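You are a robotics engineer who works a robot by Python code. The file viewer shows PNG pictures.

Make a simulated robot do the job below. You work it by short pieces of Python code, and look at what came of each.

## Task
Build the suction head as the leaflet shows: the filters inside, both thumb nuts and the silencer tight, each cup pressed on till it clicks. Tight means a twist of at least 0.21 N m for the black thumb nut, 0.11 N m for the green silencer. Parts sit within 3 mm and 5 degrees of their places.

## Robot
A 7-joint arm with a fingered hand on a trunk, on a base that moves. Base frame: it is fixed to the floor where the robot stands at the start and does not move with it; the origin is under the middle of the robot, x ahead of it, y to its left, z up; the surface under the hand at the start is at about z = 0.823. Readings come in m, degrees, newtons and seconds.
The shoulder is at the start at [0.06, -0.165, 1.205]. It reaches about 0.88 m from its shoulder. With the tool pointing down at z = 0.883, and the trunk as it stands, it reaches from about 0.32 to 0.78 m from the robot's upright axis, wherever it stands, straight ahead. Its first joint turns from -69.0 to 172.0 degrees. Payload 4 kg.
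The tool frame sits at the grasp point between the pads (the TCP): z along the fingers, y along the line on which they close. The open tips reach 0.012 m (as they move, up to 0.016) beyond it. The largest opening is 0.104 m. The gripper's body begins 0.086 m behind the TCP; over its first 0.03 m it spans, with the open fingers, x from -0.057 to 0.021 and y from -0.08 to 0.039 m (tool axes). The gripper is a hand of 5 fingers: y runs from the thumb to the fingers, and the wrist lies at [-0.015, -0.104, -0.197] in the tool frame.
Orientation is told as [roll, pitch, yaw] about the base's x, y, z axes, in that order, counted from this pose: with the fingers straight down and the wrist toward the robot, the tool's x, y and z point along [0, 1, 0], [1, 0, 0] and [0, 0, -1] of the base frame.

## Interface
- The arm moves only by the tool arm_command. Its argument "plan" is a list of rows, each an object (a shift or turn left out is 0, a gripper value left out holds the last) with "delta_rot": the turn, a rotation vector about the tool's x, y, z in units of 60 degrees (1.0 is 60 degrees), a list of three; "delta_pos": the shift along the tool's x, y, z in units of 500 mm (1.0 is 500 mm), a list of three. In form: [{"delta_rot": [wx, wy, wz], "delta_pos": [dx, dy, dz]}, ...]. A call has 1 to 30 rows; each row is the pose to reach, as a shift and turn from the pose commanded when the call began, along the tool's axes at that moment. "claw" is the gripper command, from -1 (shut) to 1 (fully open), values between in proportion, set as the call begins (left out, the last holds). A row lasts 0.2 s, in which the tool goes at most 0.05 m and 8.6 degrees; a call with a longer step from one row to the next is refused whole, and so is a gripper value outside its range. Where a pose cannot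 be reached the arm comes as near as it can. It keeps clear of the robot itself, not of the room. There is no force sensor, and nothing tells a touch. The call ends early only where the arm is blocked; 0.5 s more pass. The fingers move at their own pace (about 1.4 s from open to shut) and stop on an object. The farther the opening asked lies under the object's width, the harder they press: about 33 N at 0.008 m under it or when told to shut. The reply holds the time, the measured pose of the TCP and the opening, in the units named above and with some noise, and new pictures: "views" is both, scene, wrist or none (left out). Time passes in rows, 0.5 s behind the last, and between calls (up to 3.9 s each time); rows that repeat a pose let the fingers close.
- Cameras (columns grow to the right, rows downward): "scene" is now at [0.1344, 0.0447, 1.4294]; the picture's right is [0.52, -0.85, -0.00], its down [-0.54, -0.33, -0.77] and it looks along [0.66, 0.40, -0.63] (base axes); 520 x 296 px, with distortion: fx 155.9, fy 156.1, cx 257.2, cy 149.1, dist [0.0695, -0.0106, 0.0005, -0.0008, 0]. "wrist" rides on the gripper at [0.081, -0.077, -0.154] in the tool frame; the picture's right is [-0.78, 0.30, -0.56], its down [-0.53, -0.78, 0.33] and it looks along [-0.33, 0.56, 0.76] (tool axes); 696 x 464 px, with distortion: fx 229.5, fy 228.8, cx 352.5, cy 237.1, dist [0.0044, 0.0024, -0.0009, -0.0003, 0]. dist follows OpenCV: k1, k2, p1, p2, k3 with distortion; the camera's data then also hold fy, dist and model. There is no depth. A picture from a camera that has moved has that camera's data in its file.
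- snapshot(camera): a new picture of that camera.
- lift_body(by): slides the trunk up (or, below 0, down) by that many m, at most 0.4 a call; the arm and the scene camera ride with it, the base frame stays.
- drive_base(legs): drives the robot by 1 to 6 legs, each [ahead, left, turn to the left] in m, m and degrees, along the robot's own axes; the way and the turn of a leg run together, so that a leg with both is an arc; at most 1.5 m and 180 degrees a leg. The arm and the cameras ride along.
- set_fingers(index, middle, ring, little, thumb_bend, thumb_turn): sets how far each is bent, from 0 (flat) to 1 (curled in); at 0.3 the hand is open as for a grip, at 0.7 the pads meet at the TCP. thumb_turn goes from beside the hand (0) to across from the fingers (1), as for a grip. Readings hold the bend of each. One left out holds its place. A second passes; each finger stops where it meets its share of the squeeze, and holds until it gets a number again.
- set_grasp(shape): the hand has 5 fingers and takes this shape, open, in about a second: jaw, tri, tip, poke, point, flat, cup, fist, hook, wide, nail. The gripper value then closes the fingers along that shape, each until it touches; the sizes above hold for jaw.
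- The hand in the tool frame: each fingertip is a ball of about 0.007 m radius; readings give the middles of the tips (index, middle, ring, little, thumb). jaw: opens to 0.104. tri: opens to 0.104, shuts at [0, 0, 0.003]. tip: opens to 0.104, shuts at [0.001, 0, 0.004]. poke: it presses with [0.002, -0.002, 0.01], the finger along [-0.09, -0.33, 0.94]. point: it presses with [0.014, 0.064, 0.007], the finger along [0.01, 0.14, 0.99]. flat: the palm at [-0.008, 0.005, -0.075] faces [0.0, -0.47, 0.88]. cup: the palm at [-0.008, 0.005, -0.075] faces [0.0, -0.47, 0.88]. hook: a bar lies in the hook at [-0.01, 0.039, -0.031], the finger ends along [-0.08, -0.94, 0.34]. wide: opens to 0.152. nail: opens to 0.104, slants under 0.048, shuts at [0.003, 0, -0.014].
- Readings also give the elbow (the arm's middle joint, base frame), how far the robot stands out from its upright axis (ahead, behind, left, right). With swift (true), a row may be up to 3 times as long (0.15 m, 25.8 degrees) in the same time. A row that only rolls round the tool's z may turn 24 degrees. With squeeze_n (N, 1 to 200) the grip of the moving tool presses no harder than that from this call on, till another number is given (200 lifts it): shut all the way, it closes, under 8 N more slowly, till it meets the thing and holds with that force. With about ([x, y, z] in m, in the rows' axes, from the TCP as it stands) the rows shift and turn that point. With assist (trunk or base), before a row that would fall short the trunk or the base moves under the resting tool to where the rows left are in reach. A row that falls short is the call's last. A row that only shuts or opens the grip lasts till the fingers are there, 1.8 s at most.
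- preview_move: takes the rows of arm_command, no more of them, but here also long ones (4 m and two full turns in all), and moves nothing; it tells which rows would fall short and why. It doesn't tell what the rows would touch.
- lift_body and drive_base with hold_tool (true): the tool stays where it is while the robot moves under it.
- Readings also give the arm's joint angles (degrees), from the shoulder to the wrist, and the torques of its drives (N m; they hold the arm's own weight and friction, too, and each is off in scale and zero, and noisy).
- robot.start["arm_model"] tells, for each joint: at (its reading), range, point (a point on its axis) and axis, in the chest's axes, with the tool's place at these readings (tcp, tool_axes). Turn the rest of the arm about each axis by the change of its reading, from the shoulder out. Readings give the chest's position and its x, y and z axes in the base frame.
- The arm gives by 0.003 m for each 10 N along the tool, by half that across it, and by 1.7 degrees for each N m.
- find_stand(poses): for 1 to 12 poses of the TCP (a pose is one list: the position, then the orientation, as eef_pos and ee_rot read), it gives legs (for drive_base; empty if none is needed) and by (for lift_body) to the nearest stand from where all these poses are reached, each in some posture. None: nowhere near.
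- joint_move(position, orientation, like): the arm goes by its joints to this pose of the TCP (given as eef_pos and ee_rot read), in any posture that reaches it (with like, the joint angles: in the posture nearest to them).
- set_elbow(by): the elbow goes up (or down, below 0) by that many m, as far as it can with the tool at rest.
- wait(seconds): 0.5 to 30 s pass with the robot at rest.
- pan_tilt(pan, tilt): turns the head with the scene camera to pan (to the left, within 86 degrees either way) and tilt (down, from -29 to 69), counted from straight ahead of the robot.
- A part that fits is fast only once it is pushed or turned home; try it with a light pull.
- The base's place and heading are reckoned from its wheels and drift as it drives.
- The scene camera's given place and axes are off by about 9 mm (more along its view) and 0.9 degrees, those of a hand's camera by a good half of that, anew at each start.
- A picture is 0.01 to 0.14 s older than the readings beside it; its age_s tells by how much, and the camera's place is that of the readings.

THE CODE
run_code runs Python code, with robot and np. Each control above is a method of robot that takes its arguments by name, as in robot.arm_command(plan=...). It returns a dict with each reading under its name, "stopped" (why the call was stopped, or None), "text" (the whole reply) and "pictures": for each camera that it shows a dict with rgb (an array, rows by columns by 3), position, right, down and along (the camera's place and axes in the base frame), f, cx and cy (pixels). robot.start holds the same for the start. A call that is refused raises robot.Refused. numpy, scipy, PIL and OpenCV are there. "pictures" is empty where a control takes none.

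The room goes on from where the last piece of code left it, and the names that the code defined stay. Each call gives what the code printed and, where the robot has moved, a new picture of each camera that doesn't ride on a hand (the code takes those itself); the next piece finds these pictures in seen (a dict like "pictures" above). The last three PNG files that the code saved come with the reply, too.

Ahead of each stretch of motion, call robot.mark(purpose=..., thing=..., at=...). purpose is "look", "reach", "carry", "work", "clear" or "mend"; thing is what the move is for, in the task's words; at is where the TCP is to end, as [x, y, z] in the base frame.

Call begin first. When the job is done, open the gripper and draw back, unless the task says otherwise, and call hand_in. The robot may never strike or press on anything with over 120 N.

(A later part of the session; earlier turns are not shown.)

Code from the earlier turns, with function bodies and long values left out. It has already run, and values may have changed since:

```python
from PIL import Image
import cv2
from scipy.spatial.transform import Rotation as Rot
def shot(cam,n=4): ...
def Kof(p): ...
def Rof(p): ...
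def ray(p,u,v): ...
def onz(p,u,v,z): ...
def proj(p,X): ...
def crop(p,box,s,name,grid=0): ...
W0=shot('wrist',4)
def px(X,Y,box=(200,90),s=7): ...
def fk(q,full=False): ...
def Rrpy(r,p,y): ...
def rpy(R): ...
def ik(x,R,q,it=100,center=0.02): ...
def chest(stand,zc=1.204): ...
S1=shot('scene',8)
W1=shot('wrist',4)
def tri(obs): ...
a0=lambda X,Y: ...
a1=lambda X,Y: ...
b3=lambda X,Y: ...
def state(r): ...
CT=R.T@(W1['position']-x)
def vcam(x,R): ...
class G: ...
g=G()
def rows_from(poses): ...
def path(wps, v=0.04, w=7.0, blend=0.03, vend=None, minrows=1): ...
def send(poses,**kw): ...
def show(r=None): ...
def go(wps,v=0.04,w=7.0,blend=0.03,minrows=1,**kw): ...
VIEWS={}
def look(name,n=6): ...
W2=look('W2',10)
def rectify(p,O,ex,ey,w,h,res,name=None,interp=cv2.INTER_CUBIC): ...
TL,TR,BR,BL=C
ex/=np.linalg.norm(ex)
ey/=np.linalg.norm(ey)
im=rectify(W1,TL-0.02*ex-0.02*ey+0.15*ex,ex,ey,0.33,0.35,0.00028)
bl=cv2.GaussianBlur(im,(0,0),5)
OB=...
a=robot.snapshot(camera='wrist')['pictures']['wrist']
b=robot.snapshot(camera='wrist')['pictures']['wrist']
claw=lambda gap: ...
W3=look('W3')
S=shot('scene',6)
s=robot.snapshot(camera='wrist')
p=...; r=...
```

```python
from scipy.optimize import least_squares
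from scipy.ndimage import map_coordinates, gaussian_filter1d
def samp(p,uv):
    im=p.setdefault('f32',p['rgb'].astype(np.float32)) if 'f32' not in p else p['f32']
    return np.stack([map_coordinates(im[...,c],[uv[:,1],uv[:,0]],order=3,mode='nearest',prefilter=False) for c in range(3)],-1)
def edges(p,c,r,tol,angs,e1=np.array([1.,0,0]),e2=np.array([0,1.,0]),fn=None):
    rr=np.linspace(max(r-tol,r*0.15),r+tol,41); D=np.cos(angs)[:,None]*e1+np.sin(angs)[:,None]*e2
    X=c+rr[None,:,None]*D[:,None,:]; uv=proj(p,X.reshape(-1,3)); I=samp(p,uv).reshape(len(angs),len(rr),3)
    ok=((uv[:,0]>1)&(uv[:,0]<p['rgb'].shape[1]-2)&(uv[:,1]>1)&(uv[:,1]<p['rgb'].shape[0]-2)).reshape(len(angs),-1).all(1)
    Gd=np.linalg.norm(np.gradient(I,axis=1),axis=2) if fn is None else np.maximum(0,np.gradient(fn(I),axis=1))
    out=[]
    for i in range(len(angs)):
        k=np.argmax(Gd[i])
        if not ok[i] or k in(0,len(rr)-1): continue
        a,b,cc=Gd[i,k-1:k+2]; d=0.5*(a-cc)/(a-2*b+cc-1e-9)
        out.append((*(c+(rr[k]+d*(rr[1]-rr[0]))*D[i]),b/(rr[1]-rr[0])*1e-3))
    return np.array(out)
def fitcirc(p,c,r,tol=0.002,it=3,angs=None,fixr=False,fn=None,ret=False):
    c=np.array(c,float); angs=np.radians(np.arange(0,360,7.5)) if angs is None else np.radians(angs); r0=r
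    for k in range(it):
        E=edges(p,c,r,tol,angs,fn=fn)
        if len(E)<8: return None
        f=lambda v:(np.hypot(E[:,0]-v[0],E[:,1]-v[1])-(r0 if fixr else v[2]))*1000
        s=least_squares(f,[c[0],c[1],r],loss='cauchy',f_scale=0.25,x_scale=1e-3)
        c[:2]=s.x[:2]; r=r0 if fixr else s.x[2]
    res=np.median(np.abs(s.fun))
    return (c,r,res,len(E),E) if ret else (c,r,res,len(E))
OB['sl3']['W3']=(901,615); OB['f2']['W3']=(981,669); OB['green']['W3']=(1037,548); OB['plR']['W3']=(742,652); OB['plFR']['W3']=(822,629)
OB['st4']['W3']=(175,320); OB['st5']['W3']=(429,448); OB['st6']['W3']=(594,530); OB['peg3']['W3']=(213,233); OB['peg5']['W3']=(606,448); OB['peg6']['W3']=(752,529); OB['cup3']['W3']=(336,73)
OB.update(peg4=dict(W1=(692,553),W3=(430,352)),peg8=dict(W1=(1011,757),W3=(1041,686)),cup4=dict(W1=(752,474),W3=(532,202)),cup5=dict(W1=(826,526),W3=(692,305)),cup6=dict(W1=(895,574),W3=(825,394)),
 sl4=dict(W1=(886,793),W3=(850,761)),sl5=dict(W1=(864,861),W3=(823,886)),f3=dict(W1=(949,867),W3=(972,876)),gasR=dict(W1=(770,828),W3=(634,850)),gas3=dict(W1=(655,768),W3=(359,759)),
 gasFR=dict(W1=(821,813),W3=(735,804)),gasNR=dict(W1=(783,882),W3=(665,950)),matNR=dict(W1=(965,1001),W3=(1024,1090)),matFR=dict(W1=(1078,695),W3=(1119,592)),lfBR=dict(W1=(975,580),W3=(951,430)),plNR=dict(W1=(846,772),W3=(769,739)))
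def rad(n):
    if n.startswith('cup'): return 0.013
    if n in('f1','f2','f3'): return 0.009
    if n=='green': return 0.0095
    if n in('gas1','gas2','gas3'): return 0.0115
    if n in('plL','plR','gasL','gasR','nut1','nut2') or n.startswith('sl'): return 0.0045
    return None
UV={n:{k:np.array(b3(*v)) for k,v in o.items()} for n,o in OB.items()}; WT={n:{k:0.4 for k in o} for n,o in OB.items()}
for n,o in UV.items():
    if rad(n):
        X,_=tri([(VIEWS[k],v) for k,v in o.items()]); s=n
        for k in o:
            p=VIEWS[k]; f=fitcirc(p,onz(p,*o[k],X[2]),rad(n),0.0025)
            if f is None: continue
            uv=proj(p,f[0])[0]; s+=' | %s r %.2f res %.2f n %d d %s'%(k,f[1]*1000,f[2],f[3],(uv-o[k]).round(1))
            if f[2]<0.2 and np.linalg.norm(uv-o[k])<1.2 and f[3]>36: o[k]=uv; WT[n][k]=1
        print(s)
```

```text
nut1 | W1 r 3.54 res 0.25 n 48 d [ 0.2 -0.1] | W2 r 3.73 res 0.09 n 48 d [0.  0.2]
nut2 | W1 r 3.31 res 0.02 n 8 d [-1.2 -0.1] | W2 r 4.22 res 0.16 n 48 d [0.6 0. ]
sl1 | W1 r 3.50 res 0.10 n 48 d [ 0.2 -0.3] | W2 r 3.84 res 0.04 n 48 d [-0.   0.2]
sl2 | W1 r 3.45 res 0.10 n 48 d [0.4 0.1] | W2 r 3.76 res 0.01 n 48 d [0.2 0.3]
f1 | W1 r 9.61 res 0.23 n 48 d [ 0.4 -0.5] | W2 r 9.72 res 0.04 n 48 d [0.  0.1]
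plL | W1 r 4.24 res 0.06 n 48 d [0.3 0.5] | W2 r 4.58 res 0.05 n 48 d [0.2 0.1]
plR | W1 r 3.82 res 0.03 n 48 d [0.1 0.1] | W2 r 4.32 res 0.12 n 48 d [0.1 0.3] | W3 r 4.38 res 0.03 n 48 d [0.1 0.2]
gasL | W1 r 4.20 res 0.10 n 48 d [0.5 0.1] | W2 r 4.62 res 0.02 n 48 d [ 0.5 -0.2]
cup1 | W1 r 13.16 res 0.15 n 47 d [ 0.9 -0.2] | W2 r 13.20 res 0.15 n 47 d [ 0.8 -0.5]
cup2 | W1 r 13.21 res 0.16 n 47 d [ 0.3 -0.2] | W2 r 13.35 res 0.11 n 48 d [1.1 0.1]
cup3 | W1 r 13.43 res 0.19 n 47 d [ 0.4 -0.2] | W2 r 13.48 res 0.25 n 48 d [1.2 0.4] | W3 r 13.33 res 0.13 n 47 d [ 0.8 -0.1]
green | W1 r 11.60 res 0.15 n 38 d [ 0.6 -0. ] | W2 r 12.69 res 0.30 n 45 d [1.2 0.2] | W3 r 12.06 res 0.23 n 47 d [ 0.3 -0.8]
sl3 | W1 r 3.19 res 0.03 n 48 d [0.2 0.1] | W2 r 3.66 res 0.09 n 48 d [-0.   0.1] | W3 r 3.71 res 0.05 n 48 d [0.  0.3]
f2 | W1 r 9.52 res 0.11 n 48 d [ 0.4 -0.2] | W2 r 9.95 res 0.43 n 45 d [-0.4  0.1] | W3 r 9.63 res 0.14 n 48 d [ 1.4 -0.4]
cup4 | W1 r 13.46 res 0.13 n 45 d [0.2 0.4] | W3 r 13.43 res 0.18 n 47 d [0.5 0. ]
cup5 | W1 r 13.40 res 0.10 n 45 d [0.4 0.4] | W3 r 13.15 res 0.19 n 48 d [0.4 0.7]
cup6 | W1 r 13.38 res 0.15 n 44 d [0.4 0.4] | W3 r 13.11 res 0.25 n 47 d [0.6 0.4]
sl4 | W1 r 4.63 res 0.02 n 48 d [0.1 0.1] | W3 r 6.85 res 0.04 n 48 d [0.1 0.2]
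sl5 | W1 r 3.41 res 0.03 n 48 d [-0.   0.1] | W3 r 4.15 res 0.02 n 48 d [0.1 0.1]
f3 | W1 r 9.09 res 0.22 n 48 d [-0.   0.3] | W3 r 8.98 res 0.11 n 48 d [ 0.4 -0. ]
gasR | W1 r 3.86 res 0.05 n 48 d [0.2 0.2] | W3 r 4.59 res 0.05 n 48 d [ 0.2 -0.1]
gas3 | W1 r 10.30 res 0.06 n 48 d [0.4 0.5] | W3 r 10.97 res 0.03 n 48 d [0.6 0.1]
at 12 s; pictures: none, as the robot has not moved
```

```python
from scipy.sparse import lil_matrix
def camfix(p,m,d=None):
    q=dict(p); R=Rof(p); u,_,vt=np.linalg.svd(R); R=u@vt
    pos=p['position']+R@m[3:6]*1e-3; R=R@Rot.from_rotvec(np.radians(m[:3])).as_matrix()
    if d is not None: pos=pos+d[3:]*1e-3; R=Rot.from_rotvec(np.radians(d[:3])).as_matrix()@R
    q['position']=pos; q['right'],q['down'],q['along']=R.T; return q
def grp(n):
    for k in('cup','peg','mat','gas','nut'):
        if n.startswith(k): return k
    if n.startswith('stud'): return 'stud'
    if n.startswith('st'): return 'st'
    if n.startswith('sl'): return 'sl'
    if n.startswith('pl'): return 'pl'
    if n in('f1','f2','f3'): return 'f'
    if n.startswith('well') or n.startswith('body'): return 'body'
    return None
def BA(sp=0.4,sr=0.08,base=lambda k:VIEWS[k],verbose=True,extra=None):
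    names=[n for n in UV if len(UV[n])>=2 or grp(n)]; vs=sorted({k for n in names for k in UV[n]}); gs=sorted({grp(n) for n in names if grp(n)})
    X0=[]
    for n in names:
        o=UV[n]
        X0.append(PW[n] if n in PW else tri([(VIEWS[k],v) for k,v in o.items()])[0])
    X0=np.array(X0); nv=len(vs)
    idx={k:[i for i,n in enumerate(names) if k in UV[n]] for k in vs}
    def un(v): return v[:6],v[6:6+6*nv].reshape(nv,6),v[6+6*nv:6+6*nv+len(gs)]*1e-3,v[6+6*nv+len(gs):].reshape(-1,3)*1e-3
    gi=[(i,gs.index(grp(n))) for i,n in enumerate(names) if grp(n)]
    def res(v,parts=False):
        m,D,Z,X=un(v); out=[]
        for j,k in enumerate(vs):
            p=camfix(base(k),m,D[j]); ii=idx[k]
            out.append(((proj(p,X[ii])-np.array([UV[names[i]][k] for i in ii]))*np.array([WT[names[i]][k] for i in ii])[:,None]/0.2).ravel())
        if parts: return out
        out+= [m/np.array([.5,.5,.5,4,4,4]),(D/np.array([sr]*3+[sp]*3)).ravel(),np.array([(X[i,2]-Z[j])/0.0002 for i,j in gi])]
        if extra: out.append(extra(m,dict(zip(names,X))))
        return np.concatenate(out)
    v0=np.r_[np.zeros(6+6*nv),[np.mean([X0[i,2] for i,j in gi if j==a])*1e3 for a in range(len(gs))],X0.ravel()*1e3]
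    s=least_squares(res,v0,loss='soft_l1',f_scale=1.5,max_nfev=30)
    m,D,Z,X=un(s.x); cov=np.linalg.inv(s.jac.T@s.jac); sd=np.sqrt(np.diag(cov))
    if verbose:
        print('cost',s.cost,len(s.fun),'mount',m,'sd',sd[:6]); print({k:D[j].round(2).tolist() for j,k in enumerate(vs)})
        print({k:(round(Z[j],4),round(sd[6+6*nv+j],2)) for j,k in enumerate(gs)}); print({k:round(float(np.sqrt(np.mean(a**2))),2) for k,a in zip(vs,res(s.x,True))})
    return m,dict(zip(vs,D)),dict(zip(gs,Z)),dict(zip(names,X))
PW={}
M,DV,ZG,PW=BA()
for n,X in PW.items(): print(n,X)
p=camfix(W3,M,DV['W3']); x,R=state(g.r)
print(proj(p,[x+R@np.array(t) for t in g.r['fingertips']])*3+1.5)
print(proj(W3,[x+R@np.array(t) for t in g.r['fingertips']])*3+1.5)
```

```text
cost 1038.207381338287 284 mount [ 0.6939  0.6138  0.5782 -4.9251  5.7342  0.2703] sd [0.3293 0.2182 0.2163 5.327  3.3164 2.801 ]
{'W1': [0.03, -0.01, -0.03, -0.17, -0.32, 0.11], 'W2': [-0.09, 0.06, -0.01, -0.48, -0.33, 0.01], 'W3': [0.04, -0.08, 0.01, 1.24, 0.74, -0.37]}
{'cup': (np.float64(0.882), np.float64(3.95)), 'f': (np.float64(0.8749), np.float64(4.27)), 'gas': (np.float64(0.8643), np.float64(4.16)), 'mat': (np.float64(0.8589), np.float64(5.05)), 'nut': (np.float64(0.867), np.float64(4.28)), 'peg': (np.float64(0.8581), np.float64(4.06)), 'pl': (np.float64(0.8759), np.float64(4.07)), 'sl': (np.float64(0.8702), np.float64(4.03)), 'st': (np.float64(0.9018), np.float64(3.95))}
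{'W1': 0.93, 'W2': 0.7, 'W3': 0.58}
nut1 [0.5995 0.4    0.8671]
nut2 [0.5151 0.3957 0.867 ]
sl1 [0.5914 0.3345 0.8702]
sl2 [0.5986 0.2804 0.8702]
f1 [0.5939 0.2401 0.8748]
plL [0.5306 0.3225 0.8759]
plR [0.5652 0.0425 0.876 ]
gasL [0.468  0.3148 0.8643]
plFL [0.5503 0.343  0.8759]
plNL [0.5068 0.337  0.8759]
plFR [0.589  0.0272 0.8759]
gasFL [0.4878 0.335  0.8642]
matFL [0.6467 0.477  0.8603]
st1 [0.536  0.2792 0.9018]
st2 [0.5404 0.2438 0.9018]
st3 [0.5456 0.2007 0.9017]
st4 [0.5499 0.1658 0.9018]
st5 [0.5553 0.122  0.9018]
st6 [0.5596 0.0866 0.9018]
peg1 [0.5896 0.3127 0.8581]
peg2 [0.5957 0.264  0.8582]
peg3 [0.6016 0.2142 0.8581]
peg5 [0.6141 0.116  0.8581]
peg6 [0.6204 0.0668 0.8581]
cup1 [0.6433 0.3194 0.882 ]
cup2 [0.6495 0.2703 0.8819]
cup3 [0.6557 0.2212 0.8819]
green [ 0.6645 -0.023   0.896 ]
sl3 [0.6161 0.0063 0.8704]
f2 [ 0.6148 -0.0299  0.8748]
lfBL [0.6872 0.4413 0.8545]
lfTR [0.8828 0.0496 1.1143]
peg4 [0.6075 0.165  0.8581]
peg8 [ 0.6363 -0.0618  0.8582]
cup4 [0.6619 0.1719 0.882 ]
cup5 [0.6683 0.1227 0.882 ]
cup6 [0.6741 0.0734 0.882 ]
sl4 [ 0.6139 -0.0232  0.7413]
sl5 [ 0.5144 -0.0153  0.8699]
f3 [ 0.5385 -0.0581  0.8749]
gasR [0.5021 0.0347 0.8642]
gas3 [0.4943 0.0959 0.8642]
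gasFR [0.5258 0.0191 0.8642]
gasNR [0.4825 0.0135 0.8643]
matNR [ 0.4867 -0.1107  0.859 ]
matFR [ 0.717  -0.0826  0.859 ]
lfBR [0.7462 0.03   0.8486]
plNR [0.5453 0.0218 0.8759]
[[1059.1021  746.3614]
 [1109.8665  776.8989]
 [1292.808   861.0484]
 [1351.8834  883.1949]
 [1034.3243  923.185 ]]
[[1047.9686  752.2977]
 [1098.7573  782.7152]
 [1273.1476  873.8061]
 [1331.3127  896.8772]
 [1019.0009  929.0689]]
at 12 s; pictures: none, as the robot has not moved
```

```python
from PIL import ImageDraw
def overlay(p,box,s,name,curves=(),dots=(),gain=1.0,gamma=1.0):
    x0,y0,x1,y1=box
    a=np.clip((p['rgb']/255.)**gamma*gain*255,0,255).astype(np.uint8)
    im=Image.fromarray(a).crop(box).resize(((x1-x0)*s,(y1-y0)*s),Image.BICUBIC); d=ImageDraw.Draw(im)
    T=lambda uv:(uv-np.array([x0,y0])+.5)*s
    for c in curves:
        col='yellow'
        if isinstance(c,tuple): c,col=c
        d.line([tuple(a) for a in T(proj(p,c))],fill=col,width=1)
    for X in dots:
        u,v=T(proj(p,X)[0]); d.line([u-4,v,u+4,v],fill='red'); d.line([u,v-4,u,v+4],fill='red')
    for x in range((x0//10+1)*10,x1,10):
        X=(x-x0+.5)*s; d.line([X,0,X,6],fill='yellow'); d.text((X+2,6),str(x),fill='yellow')
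    for y in range((y0//10+1)*10,y1,10):
        Y=(y-y0+.5)*s; d.line([0,Y,6,Y],fill='yellow'); d.text((8,Y-5),str(y),fill='yellow')
    if name: im.save(name)
    return im
AN=np.radians(np.arange(0,361,6))
def circ(c,r,e1=np.array([1.,0,0]),e2=np.array([0,1.,0])): return np.array(c)+r*(np.cos(AN)[:,None]*e1+np.sin(AN)[:,None]*e2)
def ball(p,c,r):
    d=c-p['position']; d/=np.linalg.norm(d); e1=np.cross(d,[0,0,1.]); e1/=np.linalg.norm(e1); return circ(c,r,e1,np.cross(d,e1))
PW['sl4']=onz(camfix(W3,M),*UV['sl4']['W3'],0.870)
M,DV,ZG,PW=BA()
p=camfix(W3,M,DV['W3']); x,R=state(g.r); tips=[x+R@np.array(t) for t in g.r['fingertips']]
i1=overlay(p,(320,200,410,340),8,None,[ball(p,tips[i],0.007) for i in(0,1,4)],gamma=0.7)
p=camfix(W1,M,DV['W1']); x,R=W1['x'],W1['R']; tips=[x+R@np.array(t) for t in robot.start['fingertips']]
i2=overlay(p,(310,195,430,382),6,None,[ball(p,tips[i],0.007) for i in range(5)],gamma=0.7)
def hcat(ims,name):
    im=Image.new('RGB',(sum(i.width for i in ims),max(i.height for i in ims))); o=0
    for i in ims: im.paste(i,(o,0)); o+=i.width
    im.save(name)
hcat([i1,i2],'a.png')
```

```text
cost 33.11122258295447 284 mount [ 0.1565  0.148   0.4577 -2.2247  2.6504 -3.6126] sd [0.2574 0.1772 0.1871 4.0062 2.5481 2.6005]
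{'W1': [-0.01, -0.05, -0.03, -0.08, -0.19, 0.55], 'W2': [-0.01, 0.01, 0.0, 0.03, -0.27, 0.08], 'W3': [0.02, 0.03, 0.02, 0.05, 0.61, -0.85]}
{'cup': (np.float64(0.8845), np.float64(3.55)), 'f': (np.float64(0.8752), np.float64(3.67)), 'gas': (np.float64(0.8695), np.float64(3.62)), 'mat': (np.float64(0.856), np.float64(4.15)), 'nut': (np.float64(0.8704), np.float64(3.82)), 'peg': (np.float64(0.8607), np.float64(3.61)), 'pl': (np.float64(0.8798), np.float64(3.57)), 'sl': (np.float64(0.8741), np.float64(3.6)), 'st': (np.float64(0.9058), np.float64(3.46))}
{'W1': 0.65, 'W2': 0.44, 'W3': 0.48}
at 12 s; pictures: a.png
```

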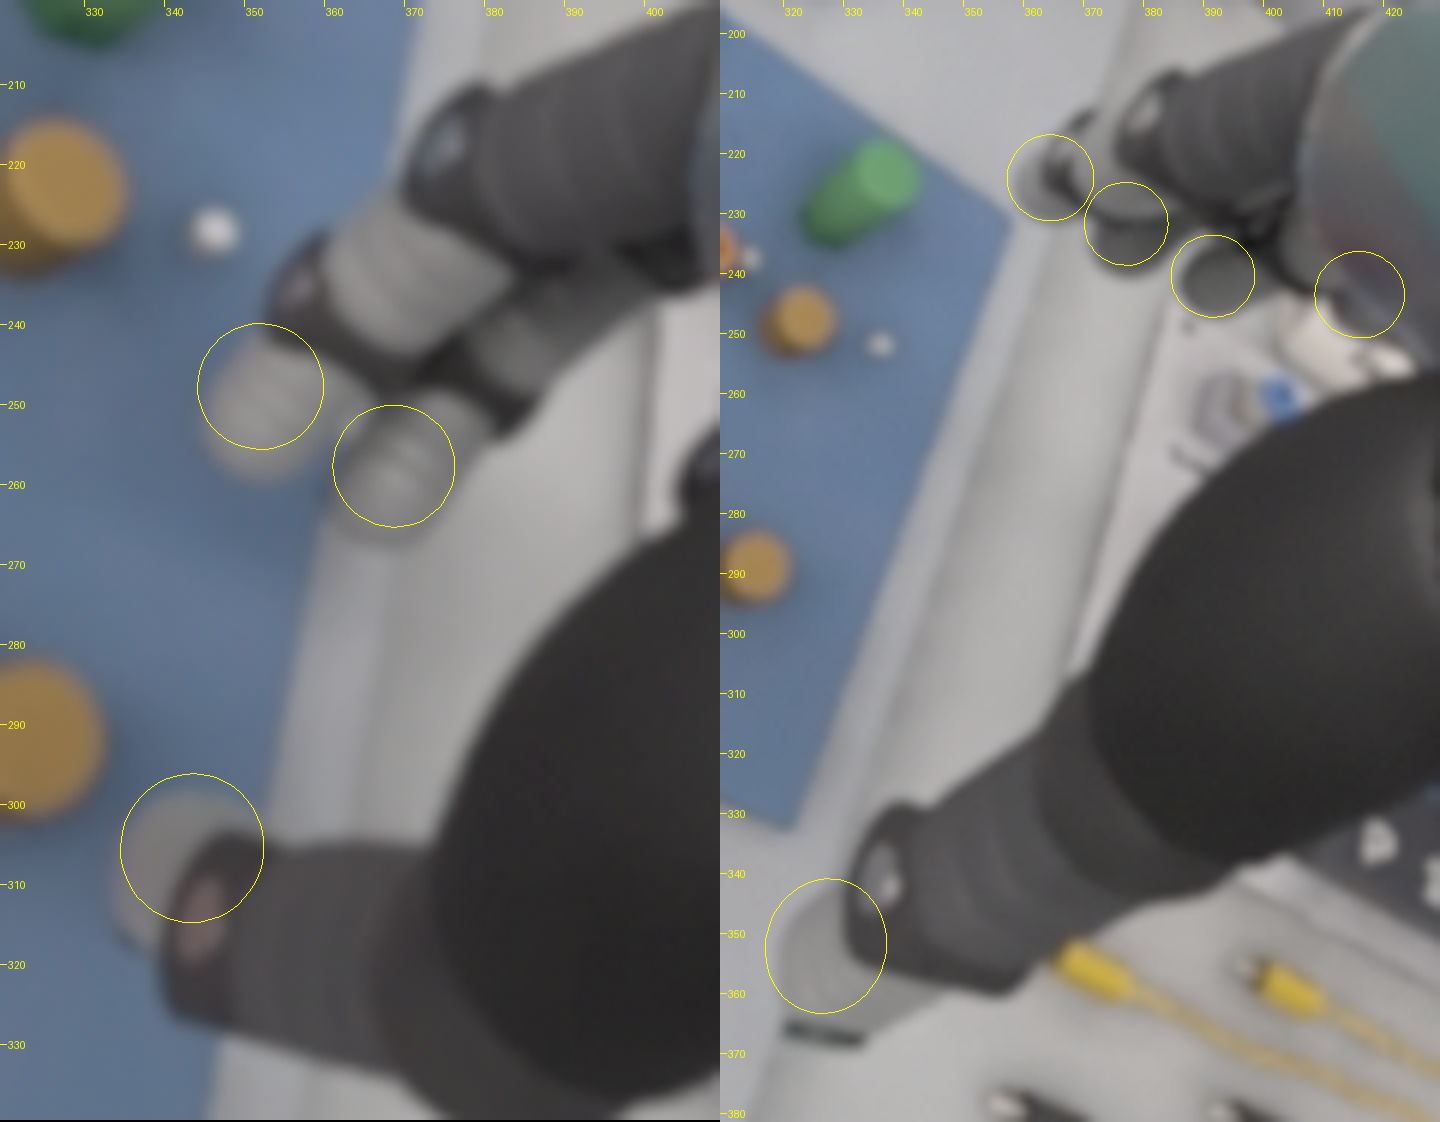

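```python
def orth(R): u,_,vt=np.linalg.svd(R); return u@vt
W3['x'],W3['R']=state(g.r); W0['x'],W0['R']=state(robot.start)
PAIRS=[(p['R'].T@(p['position']-p['x']),p['R'].T@Rof(p)) for p in (W0,W1,W3)]
print([a for a,b in PAIRS])
CR=orth(np.mean([b for a,b in PAIRS],0)); CT=np.array([0.0813,-0.0766,-0.1545]); print(CR.T)
print([np.degrees(Rot.from_matrix(CR.T@b).as_rotvec()).round(2) for a,b in PAIRS])
def tcp_of(p):  # TCP pose from a camera's given (uncorrected) pose
    R=orth(Rof(p))@CR.T; return p['position']-R@CT,R
TOOLCAM=dict(W1); TOOLCAM['position']=CT; TOOLCAM['right'],TOOLCAM['down'],TOOLCAM['along']=CR.T
TIPOBS=[([0.0098,0.0244,0.0031],(352.3,251.8)),([-0.0095,0.0253,0.0031],(367.4,260.0)),([-0.0002,-0.0255,0.0032],(342.0,307.5)),([0.0007,-0.0591,0.0024],(328.5,353.5)),([-0.0111,0.0599,0.004],(378,233.5))]
def extra(m,P):
    return ((proj(camfix(TOOLCAM,m),[a for a,b in TIPOBS])-np.array([b for a,b in TIPOBS]))/0.8).ravel()
M,DV,ZG,PW=BA(extra=extra); print(extra(M,PW)*0.8)
def cam(k): return camfix(VIEWS[k],M,DV.get(k))
for n in ('f1','f2','f3','sl3','sl4','sl5','green','nut1','nut2','gasL','gasR','plL','plR','matNR','matFR','matFL','lfBL','lfBR'): print(n,PW[n])
def cyl(c,r,z0,z1): return [circ([c[0],c[1],z0],r),(circ([c[0],c[1],z1],r),'cyan')]
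zm=ZG['mat']; p=cam('W3')
overlay(p,(250,160,370,320),8,'a.png',cyl(PW['f3'],0.0095,zm,ZG['f'])+cyl(PW['f2'],0.0095,zm,ZG['f'])+sum([cyl(PW[n],0.009,zm,ZG['sl']) for n in('sl3','sl4','sl5')],[])+cyl(PW['green'],0.012,zm,PW['green'][2]),gamma=0.7)
print(tcp_of(W3),g.x)
```

```text
[array([ 0.0816, -0.0755, -0.1546]), array([ 0.0817, -0.0763, -0.1548]), array([ 0.0808, -0.0775, -0.1555])]
[[-0.7759  0.2957 -0.5572]
 [-0.5353 -0.776   0.3335]
 [-0.3338  0.5571  0.7604]]
[array([0.08, 0.01, 0.02]), array([-0.03, -0.04, -0.02]), array([-0.06,  0.03,  0.  ])]
cost 37.355055888189774 294 mount [ 0.2903  0.1265  0.3658 -2.2228  1.2871 -5.2212] sd [0.1778 0.1594 0.1316 0.6606 0.7427 1.3301]
{'W1': [-0.03, -0.04, -0.03, -0.1, -0.25, 0.48], 'W2': [0.01, -0.0, 0.01, 0.09, -0.24, 0.1], 'W3': [0.03, 0.03, 0.03, 0.01, 0.69, -0.76]}
{'cup': (np.float64(0.8867), np.float64(1.43)), 'f': (np.float64(0.8774), np.float64(1.6)), 'gas': (np.float64(0.8715), np.float64(1.53)), 'mat': (np.float64(0.8583), np.float64(2.36)), 'nut': (np.float64(0.8726), np.float64(1.84)), 'peg': (np.float64(0.8628), np.float64(1.48)), 'pl': (np.float64(0.8818), np.float64(1.44)), 'sl': (np.float64(0.8763), np.float64(1.46)), 'st': (np.float64(0.9078), np.float64(1.35))}
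{'W1': 0.65, 'W2': 0.44, 'W3': 0.48}
[-0.5011 -1.083   0.9627  0.5927  1.1563  0.8587 -0.7727 -0.3413 -0.4273 -0.2162]
f1 [0.5923 0.2421 0.8773]
f2 [ 0.6134 -0.0281  0.8774]
f3 [ 0.5369 -0.0567  0.8774]
sl3 [0.6125 0.0094 0.8764]
sl4 [ 0.5512 -0.001   0.8763]
sl5 [ 0.5114 -0.0125  0.8763]
green [ 0.6618 -0.0202  0.9003]
nut1 [0.5955 0.4025 0.8727]
nut2 [0.5113 0.3984 0.8726]
gasL [0.464  0.3169 0.8716]
gasR [0.4988 0.0373 0.8715]
plL [0.5269 0.3249 0.8819]
plR [0.5621 0.0453 0.8819]
matNR [ 0.4849 -0.112   0.8583]
matFR [ 0.7186 -0.0815  0.8583]
matFL [0.6477 0.4858 0.8583]
lfBL [0.6851 0.4459 0.8568]
lfBR [0.7487 0.0331 0.8465]
(array([ 0.5366, -0.055 ,  0.9381]), array([[-0.0027,  1.    ,  0.0012],
       [ 1.    ,  0.0027, -0.0024],
       [-0.0024,  0.0012, -1.    ]])) [ 0.54  -0.055  0.935]
at 12 s; pictures: a.png
```

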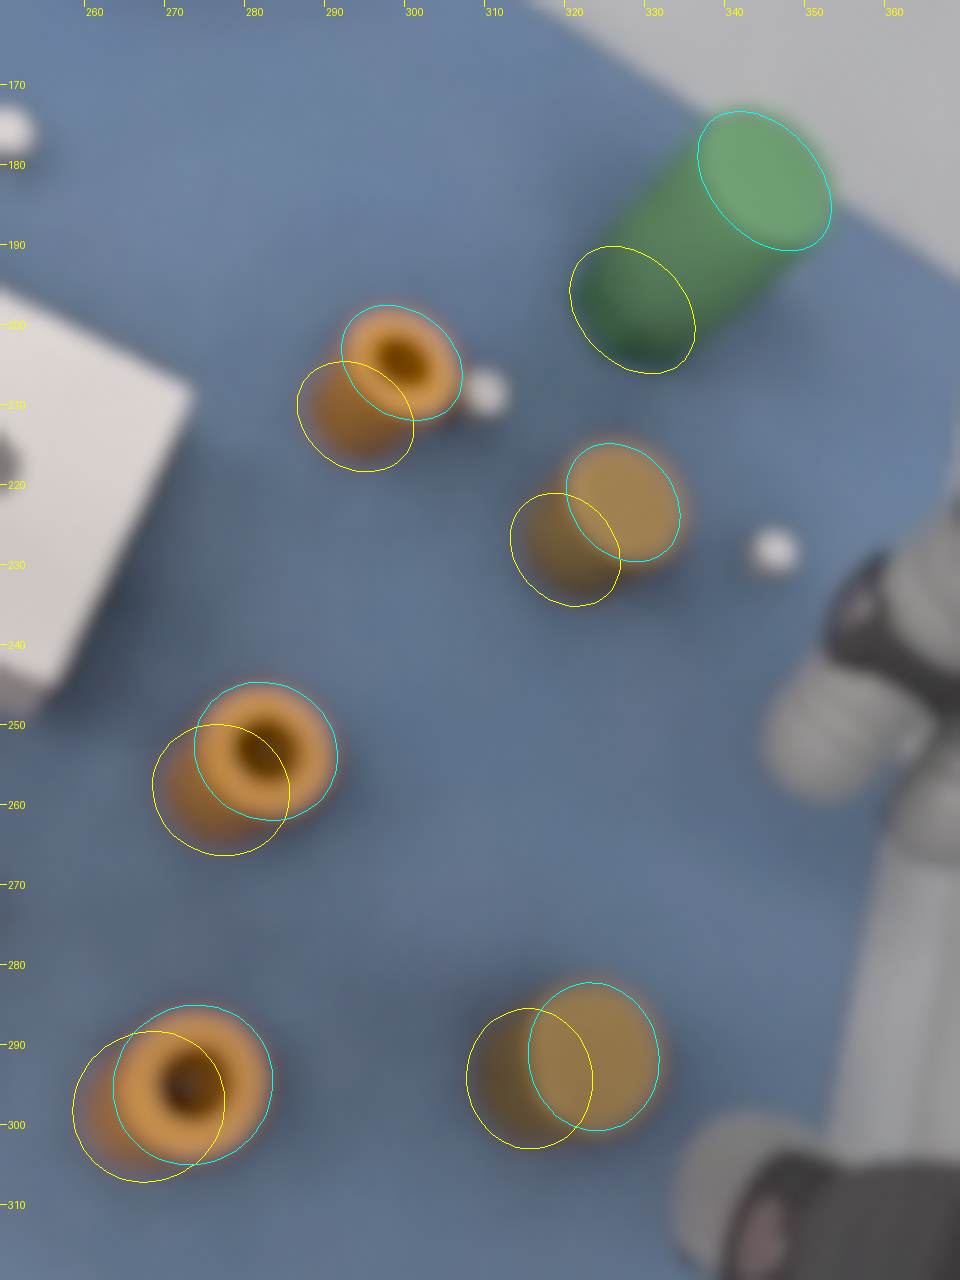

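```python
def tcpmap(k):
    x,R=tcp_of(VIEWS[k]); d=DV.get(k)
    if d is None: return x,R
    pc=VIEWS[k]['position']; dR=Rot.from_rotvec(np.radians(d[:3])).as_matrix()
    return pc+d[3:]*1e-3+dR@(x-pc),dR@R
g.x=tcpmap('W3')[0]
r=go([((0.5354,-0.0567,0.8760),Rrpy(0,0,0))],v=0.02)
W4=look('W4'); print(tcp_of(W4)[0],rpy(tcp_of(W4)[1]))
p=cam('W4'); x,R=tcp_of(W4); tips=[x+R@np.array(t) for t in g.r['fingertips']]
overlay(p,(280,200,420,340),8,'a.png',cyl(PW['f3'],0.0098,0.8595,ZG['f'])+cyl(PW['sl4'],0.0085,0.8595,ZG['sl'])+[(ball(p,tips[i],0.007),'red') for i in(0,1,4)],gamma=0.7)
crop(W4,(0,0,696,464),3,'b.png',20)
```

```text
t 13.2 pos [ 0.5413 -0.0567  0.8842] rot [0.0, -1.3, 0.2] err mm [5.9 0.  8.2] gap 0.036 q [57.4, 66.2, -69.6, 98.6, -132.6, 54.2, -130.7] tq [4.83, 4.83, 0.36, -0.07, 0.9, 0.66, 0.03] chest z 1.2055
[ 0.5398 -0.0563  0.884 ] [-0.1245 -1.2624  0.1194]
at 13 s; pictures: scene, a.png
```

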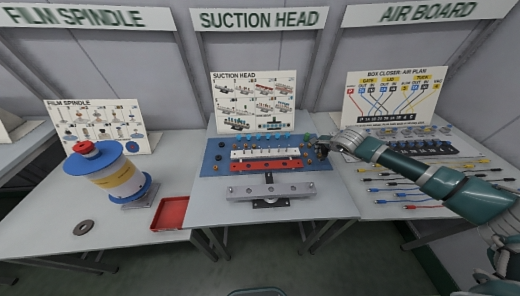

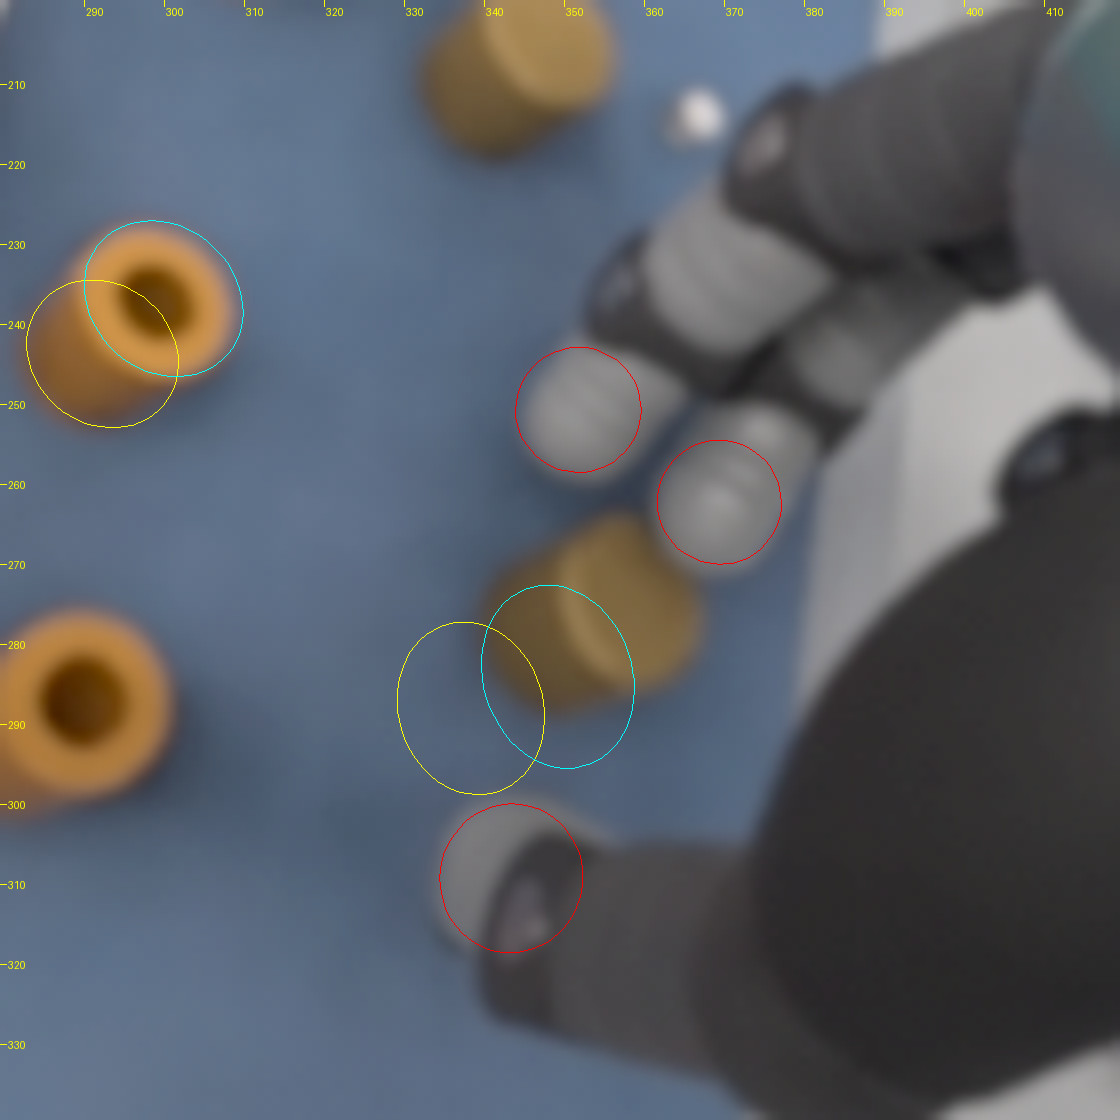

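View /workdir/runs/start0/b.png

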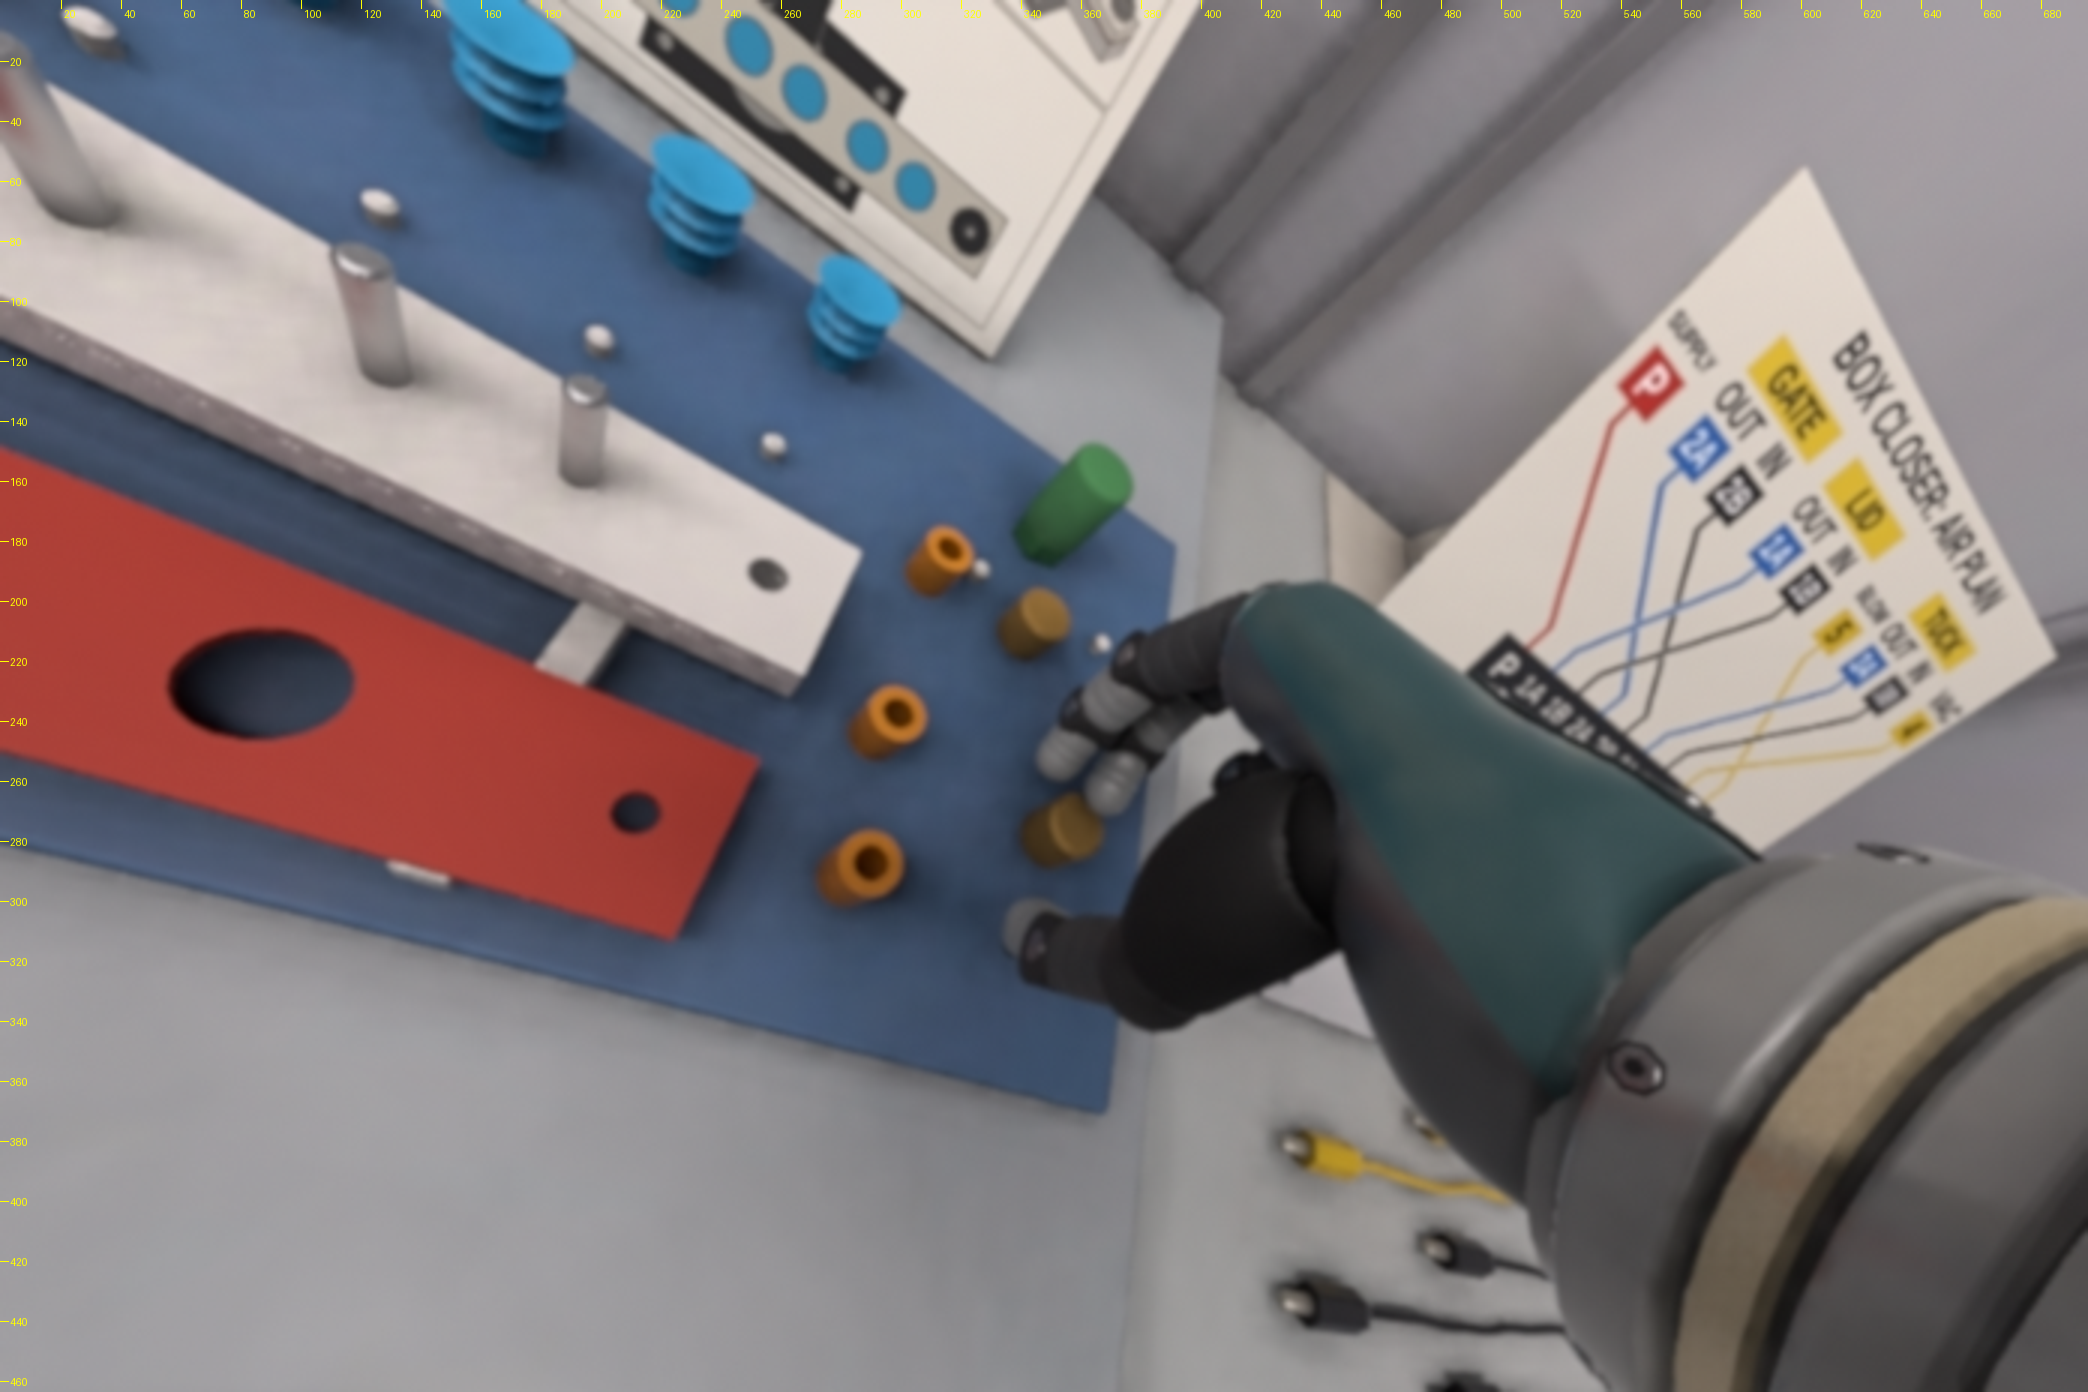

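```python
p=cam('W4')
f=fitcirc(p,onz(p,358,275,0.8774),0.0098,0.0025); print(f)
print('tri',tri([(cam('W3'),UV['f3']['W3']),(p,proj(p,f[0])[0])]),tri([(cam('W1'),UV['f3']['W1']),(p,proj(p,f[0])[0])]))
print('scene',[onz(S1,*a1(1110,750),z) for z in(0.877,)],[onz(S1,*a1(1046,663),z) for z in(0.877,)],PW['f2'])
q=np.array(g.r['joint angles']); xx,RR,P,A=fk(q,True)
dt=np.array(g.r['joint torques'])-np.array([14.47,6.29,8.1,0.52,-0.17,-0.59,0.04])
J=np.vstack([np.cross(A,xx-P).T,A.T]); wr=np.linalg.lstsq(J.T,-dt,rcond=None)[0]; print('wrench at TCP (chest axes)',wr)
print(g.r['text'])
x,R=tcp_of(W4); print([x+R@np.array(t) for t in g.r['fingertips']])
S=shot('scene',8); crop(S,(290,110,370,180),14,'a.png',10)
overlay(p,(320,235,400,325),12,'b.png',gamma=0.6)
```

```text
(array([ 0.5493, -0.0623,  0.8774]), np.float64(0.009682991337406447), np.float64(0.12945616526234982), 48)
tri (array([ 0.5182, -0.0347,  0.9291]), [1.5, 1.5]) (array([ 0.5248, -0.0432,  0.9143]), [3.2, 3.2])
scene [array([ 0.5104, -0.0436,  0.877 ])] [array([ 0.5844, -0.0162,  0.877 ])] [ 0.6134 -0.0281  0.8774]
wrench at TCP (chest axes) [ 4.5143 -1.241  17.5095  0.0959  0.9938  0.1922]
time: 13.2
eef_pos: [0.5413, -0.0567, 0.8842]
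ee_rot: [0.0, -1.3, 0.2]
finger_gap: 0.036
shape: tri
bend: [0.56, 0.6, 0.95, 0.96, 0.56, 1.0]
fingertips: [[0.0098, 0.0244, 0.0031], [-0.0093, 0.0224, 0.0001], [-0.0257, -0.0068, -0.0545], [-0.0363, -0.0082, -0.0616], [-0.0006, -0.026, 0.0031]]
joint angles: [57.4, 66.2, -69.6, 98.6, -132.6, 54.2, -130.7]
joint torques: [4.83, 4.83, 0.36, -0.07, 0.9, 0.66, 0.03]
elbow: [0.1701, -0.2504, 1.1291]
joints allow a turn about the tool's z of: [190.0, -20.0]
trunk travel left (down, up): [-0.7, 0.21]
robot x, y, heading: [-0.0827, 0.1865, 7.5]
stands out: [0.645, 0.24, 0.24, 0.543]
chest position: [-0.0819, 0.1866, 1.2055]
chest axes: [[0.9915, 0.1303, -0.0005], [-0.1303, 0.9915, 0.0026], [0.0008, -0.0025, 1.0]]
head pan, tilt: [-4.1, 48.0]
[array([ 0.5642, -0.0464,  0.8814]), array([ 0.5622, -0.0655,  0.8844]), array([ 0.5318, -0.0819,  0.9384]), array([ 0.5303, -0.0925,  0.9455]), array([ 0.5138, -0.0569,  0.8803])]
at 13 s; pictures: a.png, b.png
```

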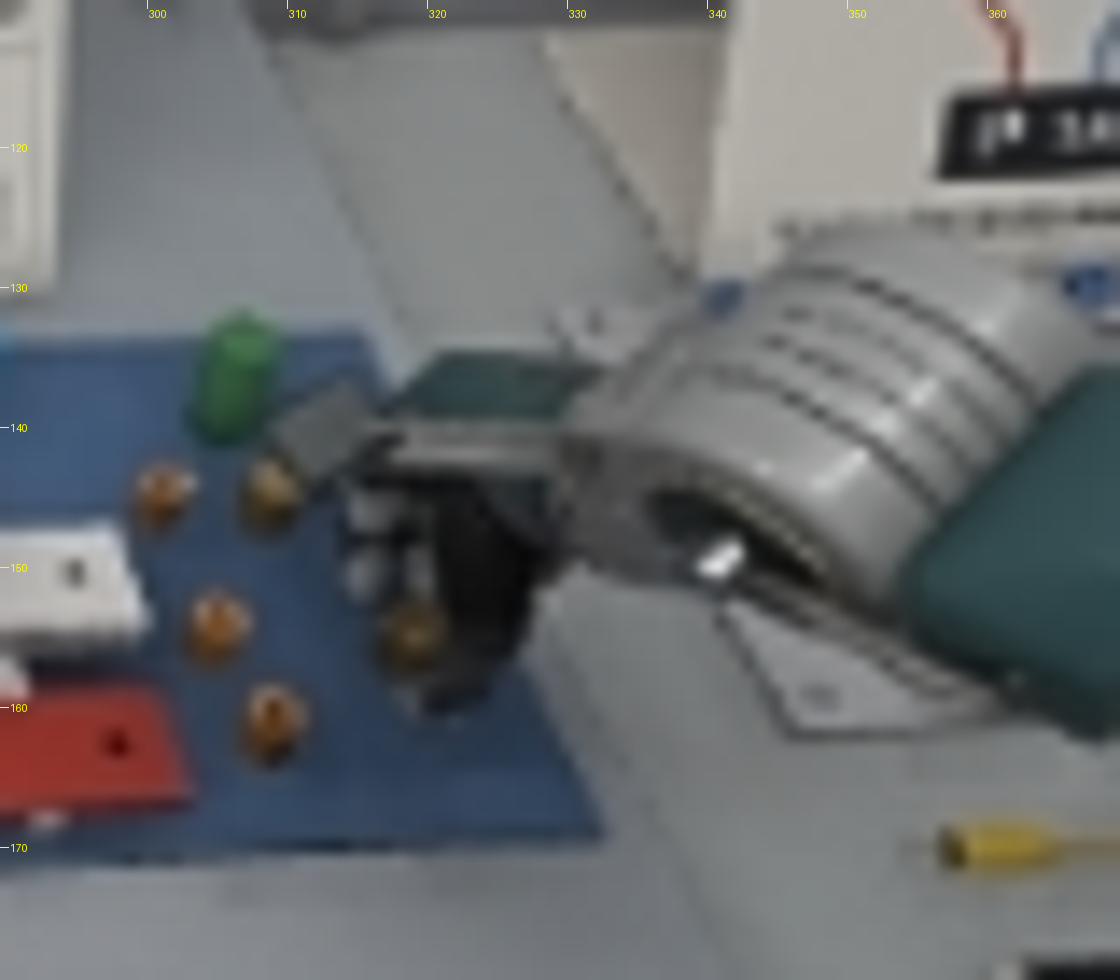

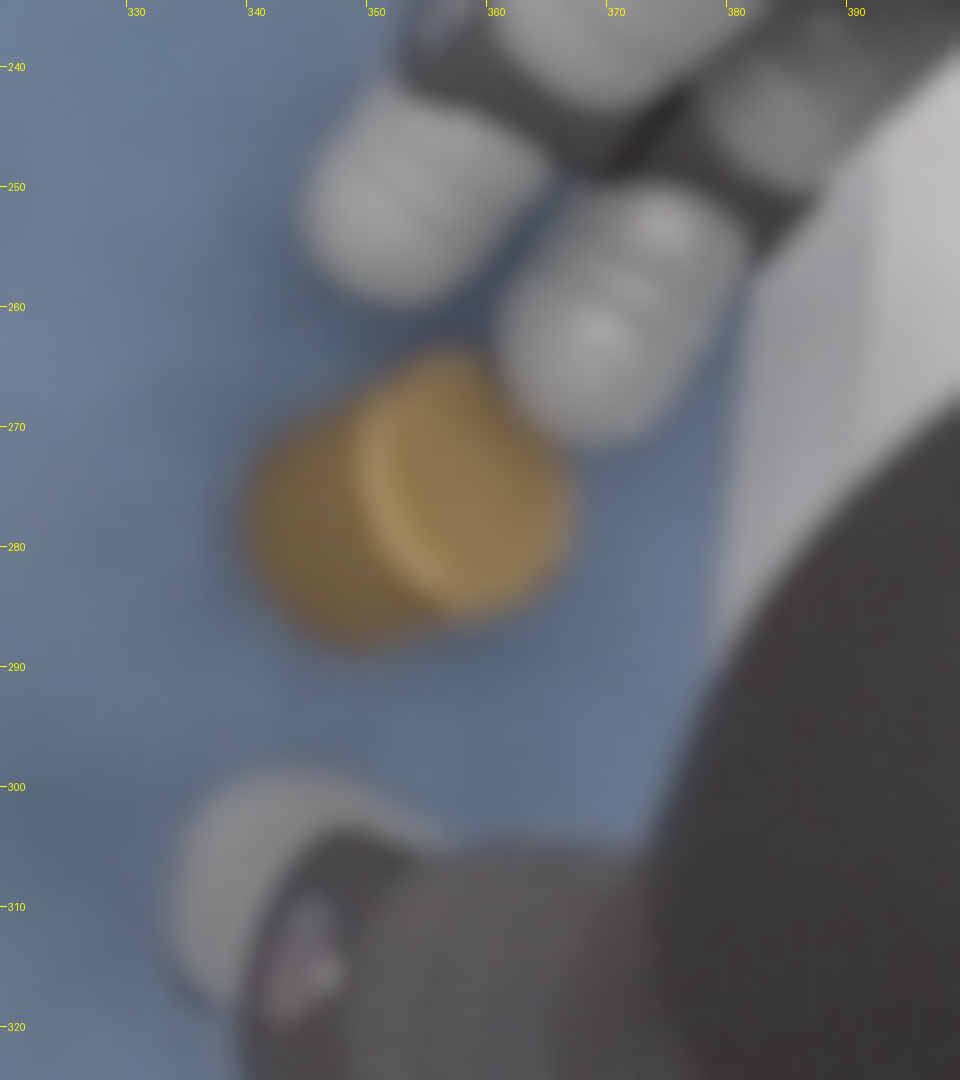

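```python
qa=np.array([62.9,67.8,-67.8,101.9,-126.6,61.4,-133.6]); qb=np.array(g.r['joint angles'])
xx,RR,P,A=fk(qa,True); Rz=Rot.from_euler('z',7.5,degrees=True).as_matrix()
Jv=Rz@np.cross(A,xx-P).T
print((Jv*np.radians(qb-qa)*1000).round(1))
print('wrist sum',(Jv[:,4:]@np.radians(qb-qa)[4:]*1000).round(1),'all',(Jv@np.radians(qb-qa)*1000).round(1))
for r in g.log: print(r['time'],r['elbow'],r['joint angles'])
print(len(path([(g.x+np.array([0,0,0.061]),g.R)],v=0.02)),[round((a[0][2]-g.x[2])*1000,1) for a in path([(g.x+np.array([0,0,0.061]),g.R)],v=0.02)])
```

```text
[[-25.1   1.7  -6.8  10.   13.1  16.1   0.6]
 [ -3.5  16.7  -0.9 -22.1 -15.6  20.2   1.8]
 [-50.   -2.  -13.5  -4.1   6.   10.1   0.4]]
wrist sum [29.8  6.4 16.5] all [  9.6  -3.5 -53.1]
5.9 [0.2911, -0.0992, 1.0966] [67.1, 33.1, -71.5, 100.6, -159.9, 68.8, -115.2]
10.0 [0.1721, -0.2557, 1.1418] [62.8, 67.8, -67.8, 101.9, -126.6, 61.4, -133.5]
13.2 [0.1701, -0.2504, 1.1291] [57.4, 66.2, -69.6, 98.6, -132.6, 54.2, -130.7]
6 [np.float64(3.6), np.float64(14.2), np.float64(30.5), np.float64(46.9), np.float64(57.5), np.float64(61.0)]
at 13 s; pictures: none, as the robot has not moved
```

```python
robot.mark(purpose='mend',thing='filter',at=[0.5478,-0.0623,0.8755])
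r=go([((0.5370,-0.0570,0.892),Rrpy(0,0,0)),((0.5478,-0.0623,0.8925),Rrpy(0,0,0))],v=0.008,blend=0.004)
W5=look('W5'); print(tcp_of(W5)[0],rpy(tcp_of(W5)[1]),r['fingertips'])
p=cam('W5'); x,R=tcp_of(W5); tips=[x+R@np.array(t) for t in g.r['fingertips']]
f=fitcirc(p,[0.5493,-0.0623,0.8774],0.0098,0.0025); print(f)
overlay(p,(280,200,420,340),8,'a.png',cyl(f[0],0.0098,0.8595,ZG['f'])+cyl(PW['sl4'],0.0085,0.8595,ZG['sl'])+[(ball(p,tips[i],0.007),'red') for i in(0,1,4)],gamma=0.7)
```

```text
t 14.7 pos [ 0.5492 -0.0616  0.8919] rot [-0.2, 0.0, 0.2] err mm [ 1.4  0.7 -0.6] gap 0.0366 q [59.0, 65.4, -69.2, 96.2, -129.4, 55.4, -134.0] tq [14.92, 6.26, 8.02, 0.52, -0.18, -0.62, 0.06] chest z 1.2053
[ 0.5497 -0.0632  0.8916] [-0.1014 -0.009   0.1738] [[0.0098, 0.0244, 0.0031], [-0.0081, 0.0254, 0.0039], [-0.0257, -0.0068, -0.0545], [-0.0363, -0.0082, -0.0616], [-0.0006, -0.026, 0.0031]]
(array([ 0.5517, -0.0611,  0.8774]), np.float64(0.01028699005598973), np.float64(0.49125736071383574), 44)
at 15 s; pictures: scene, a.png
```

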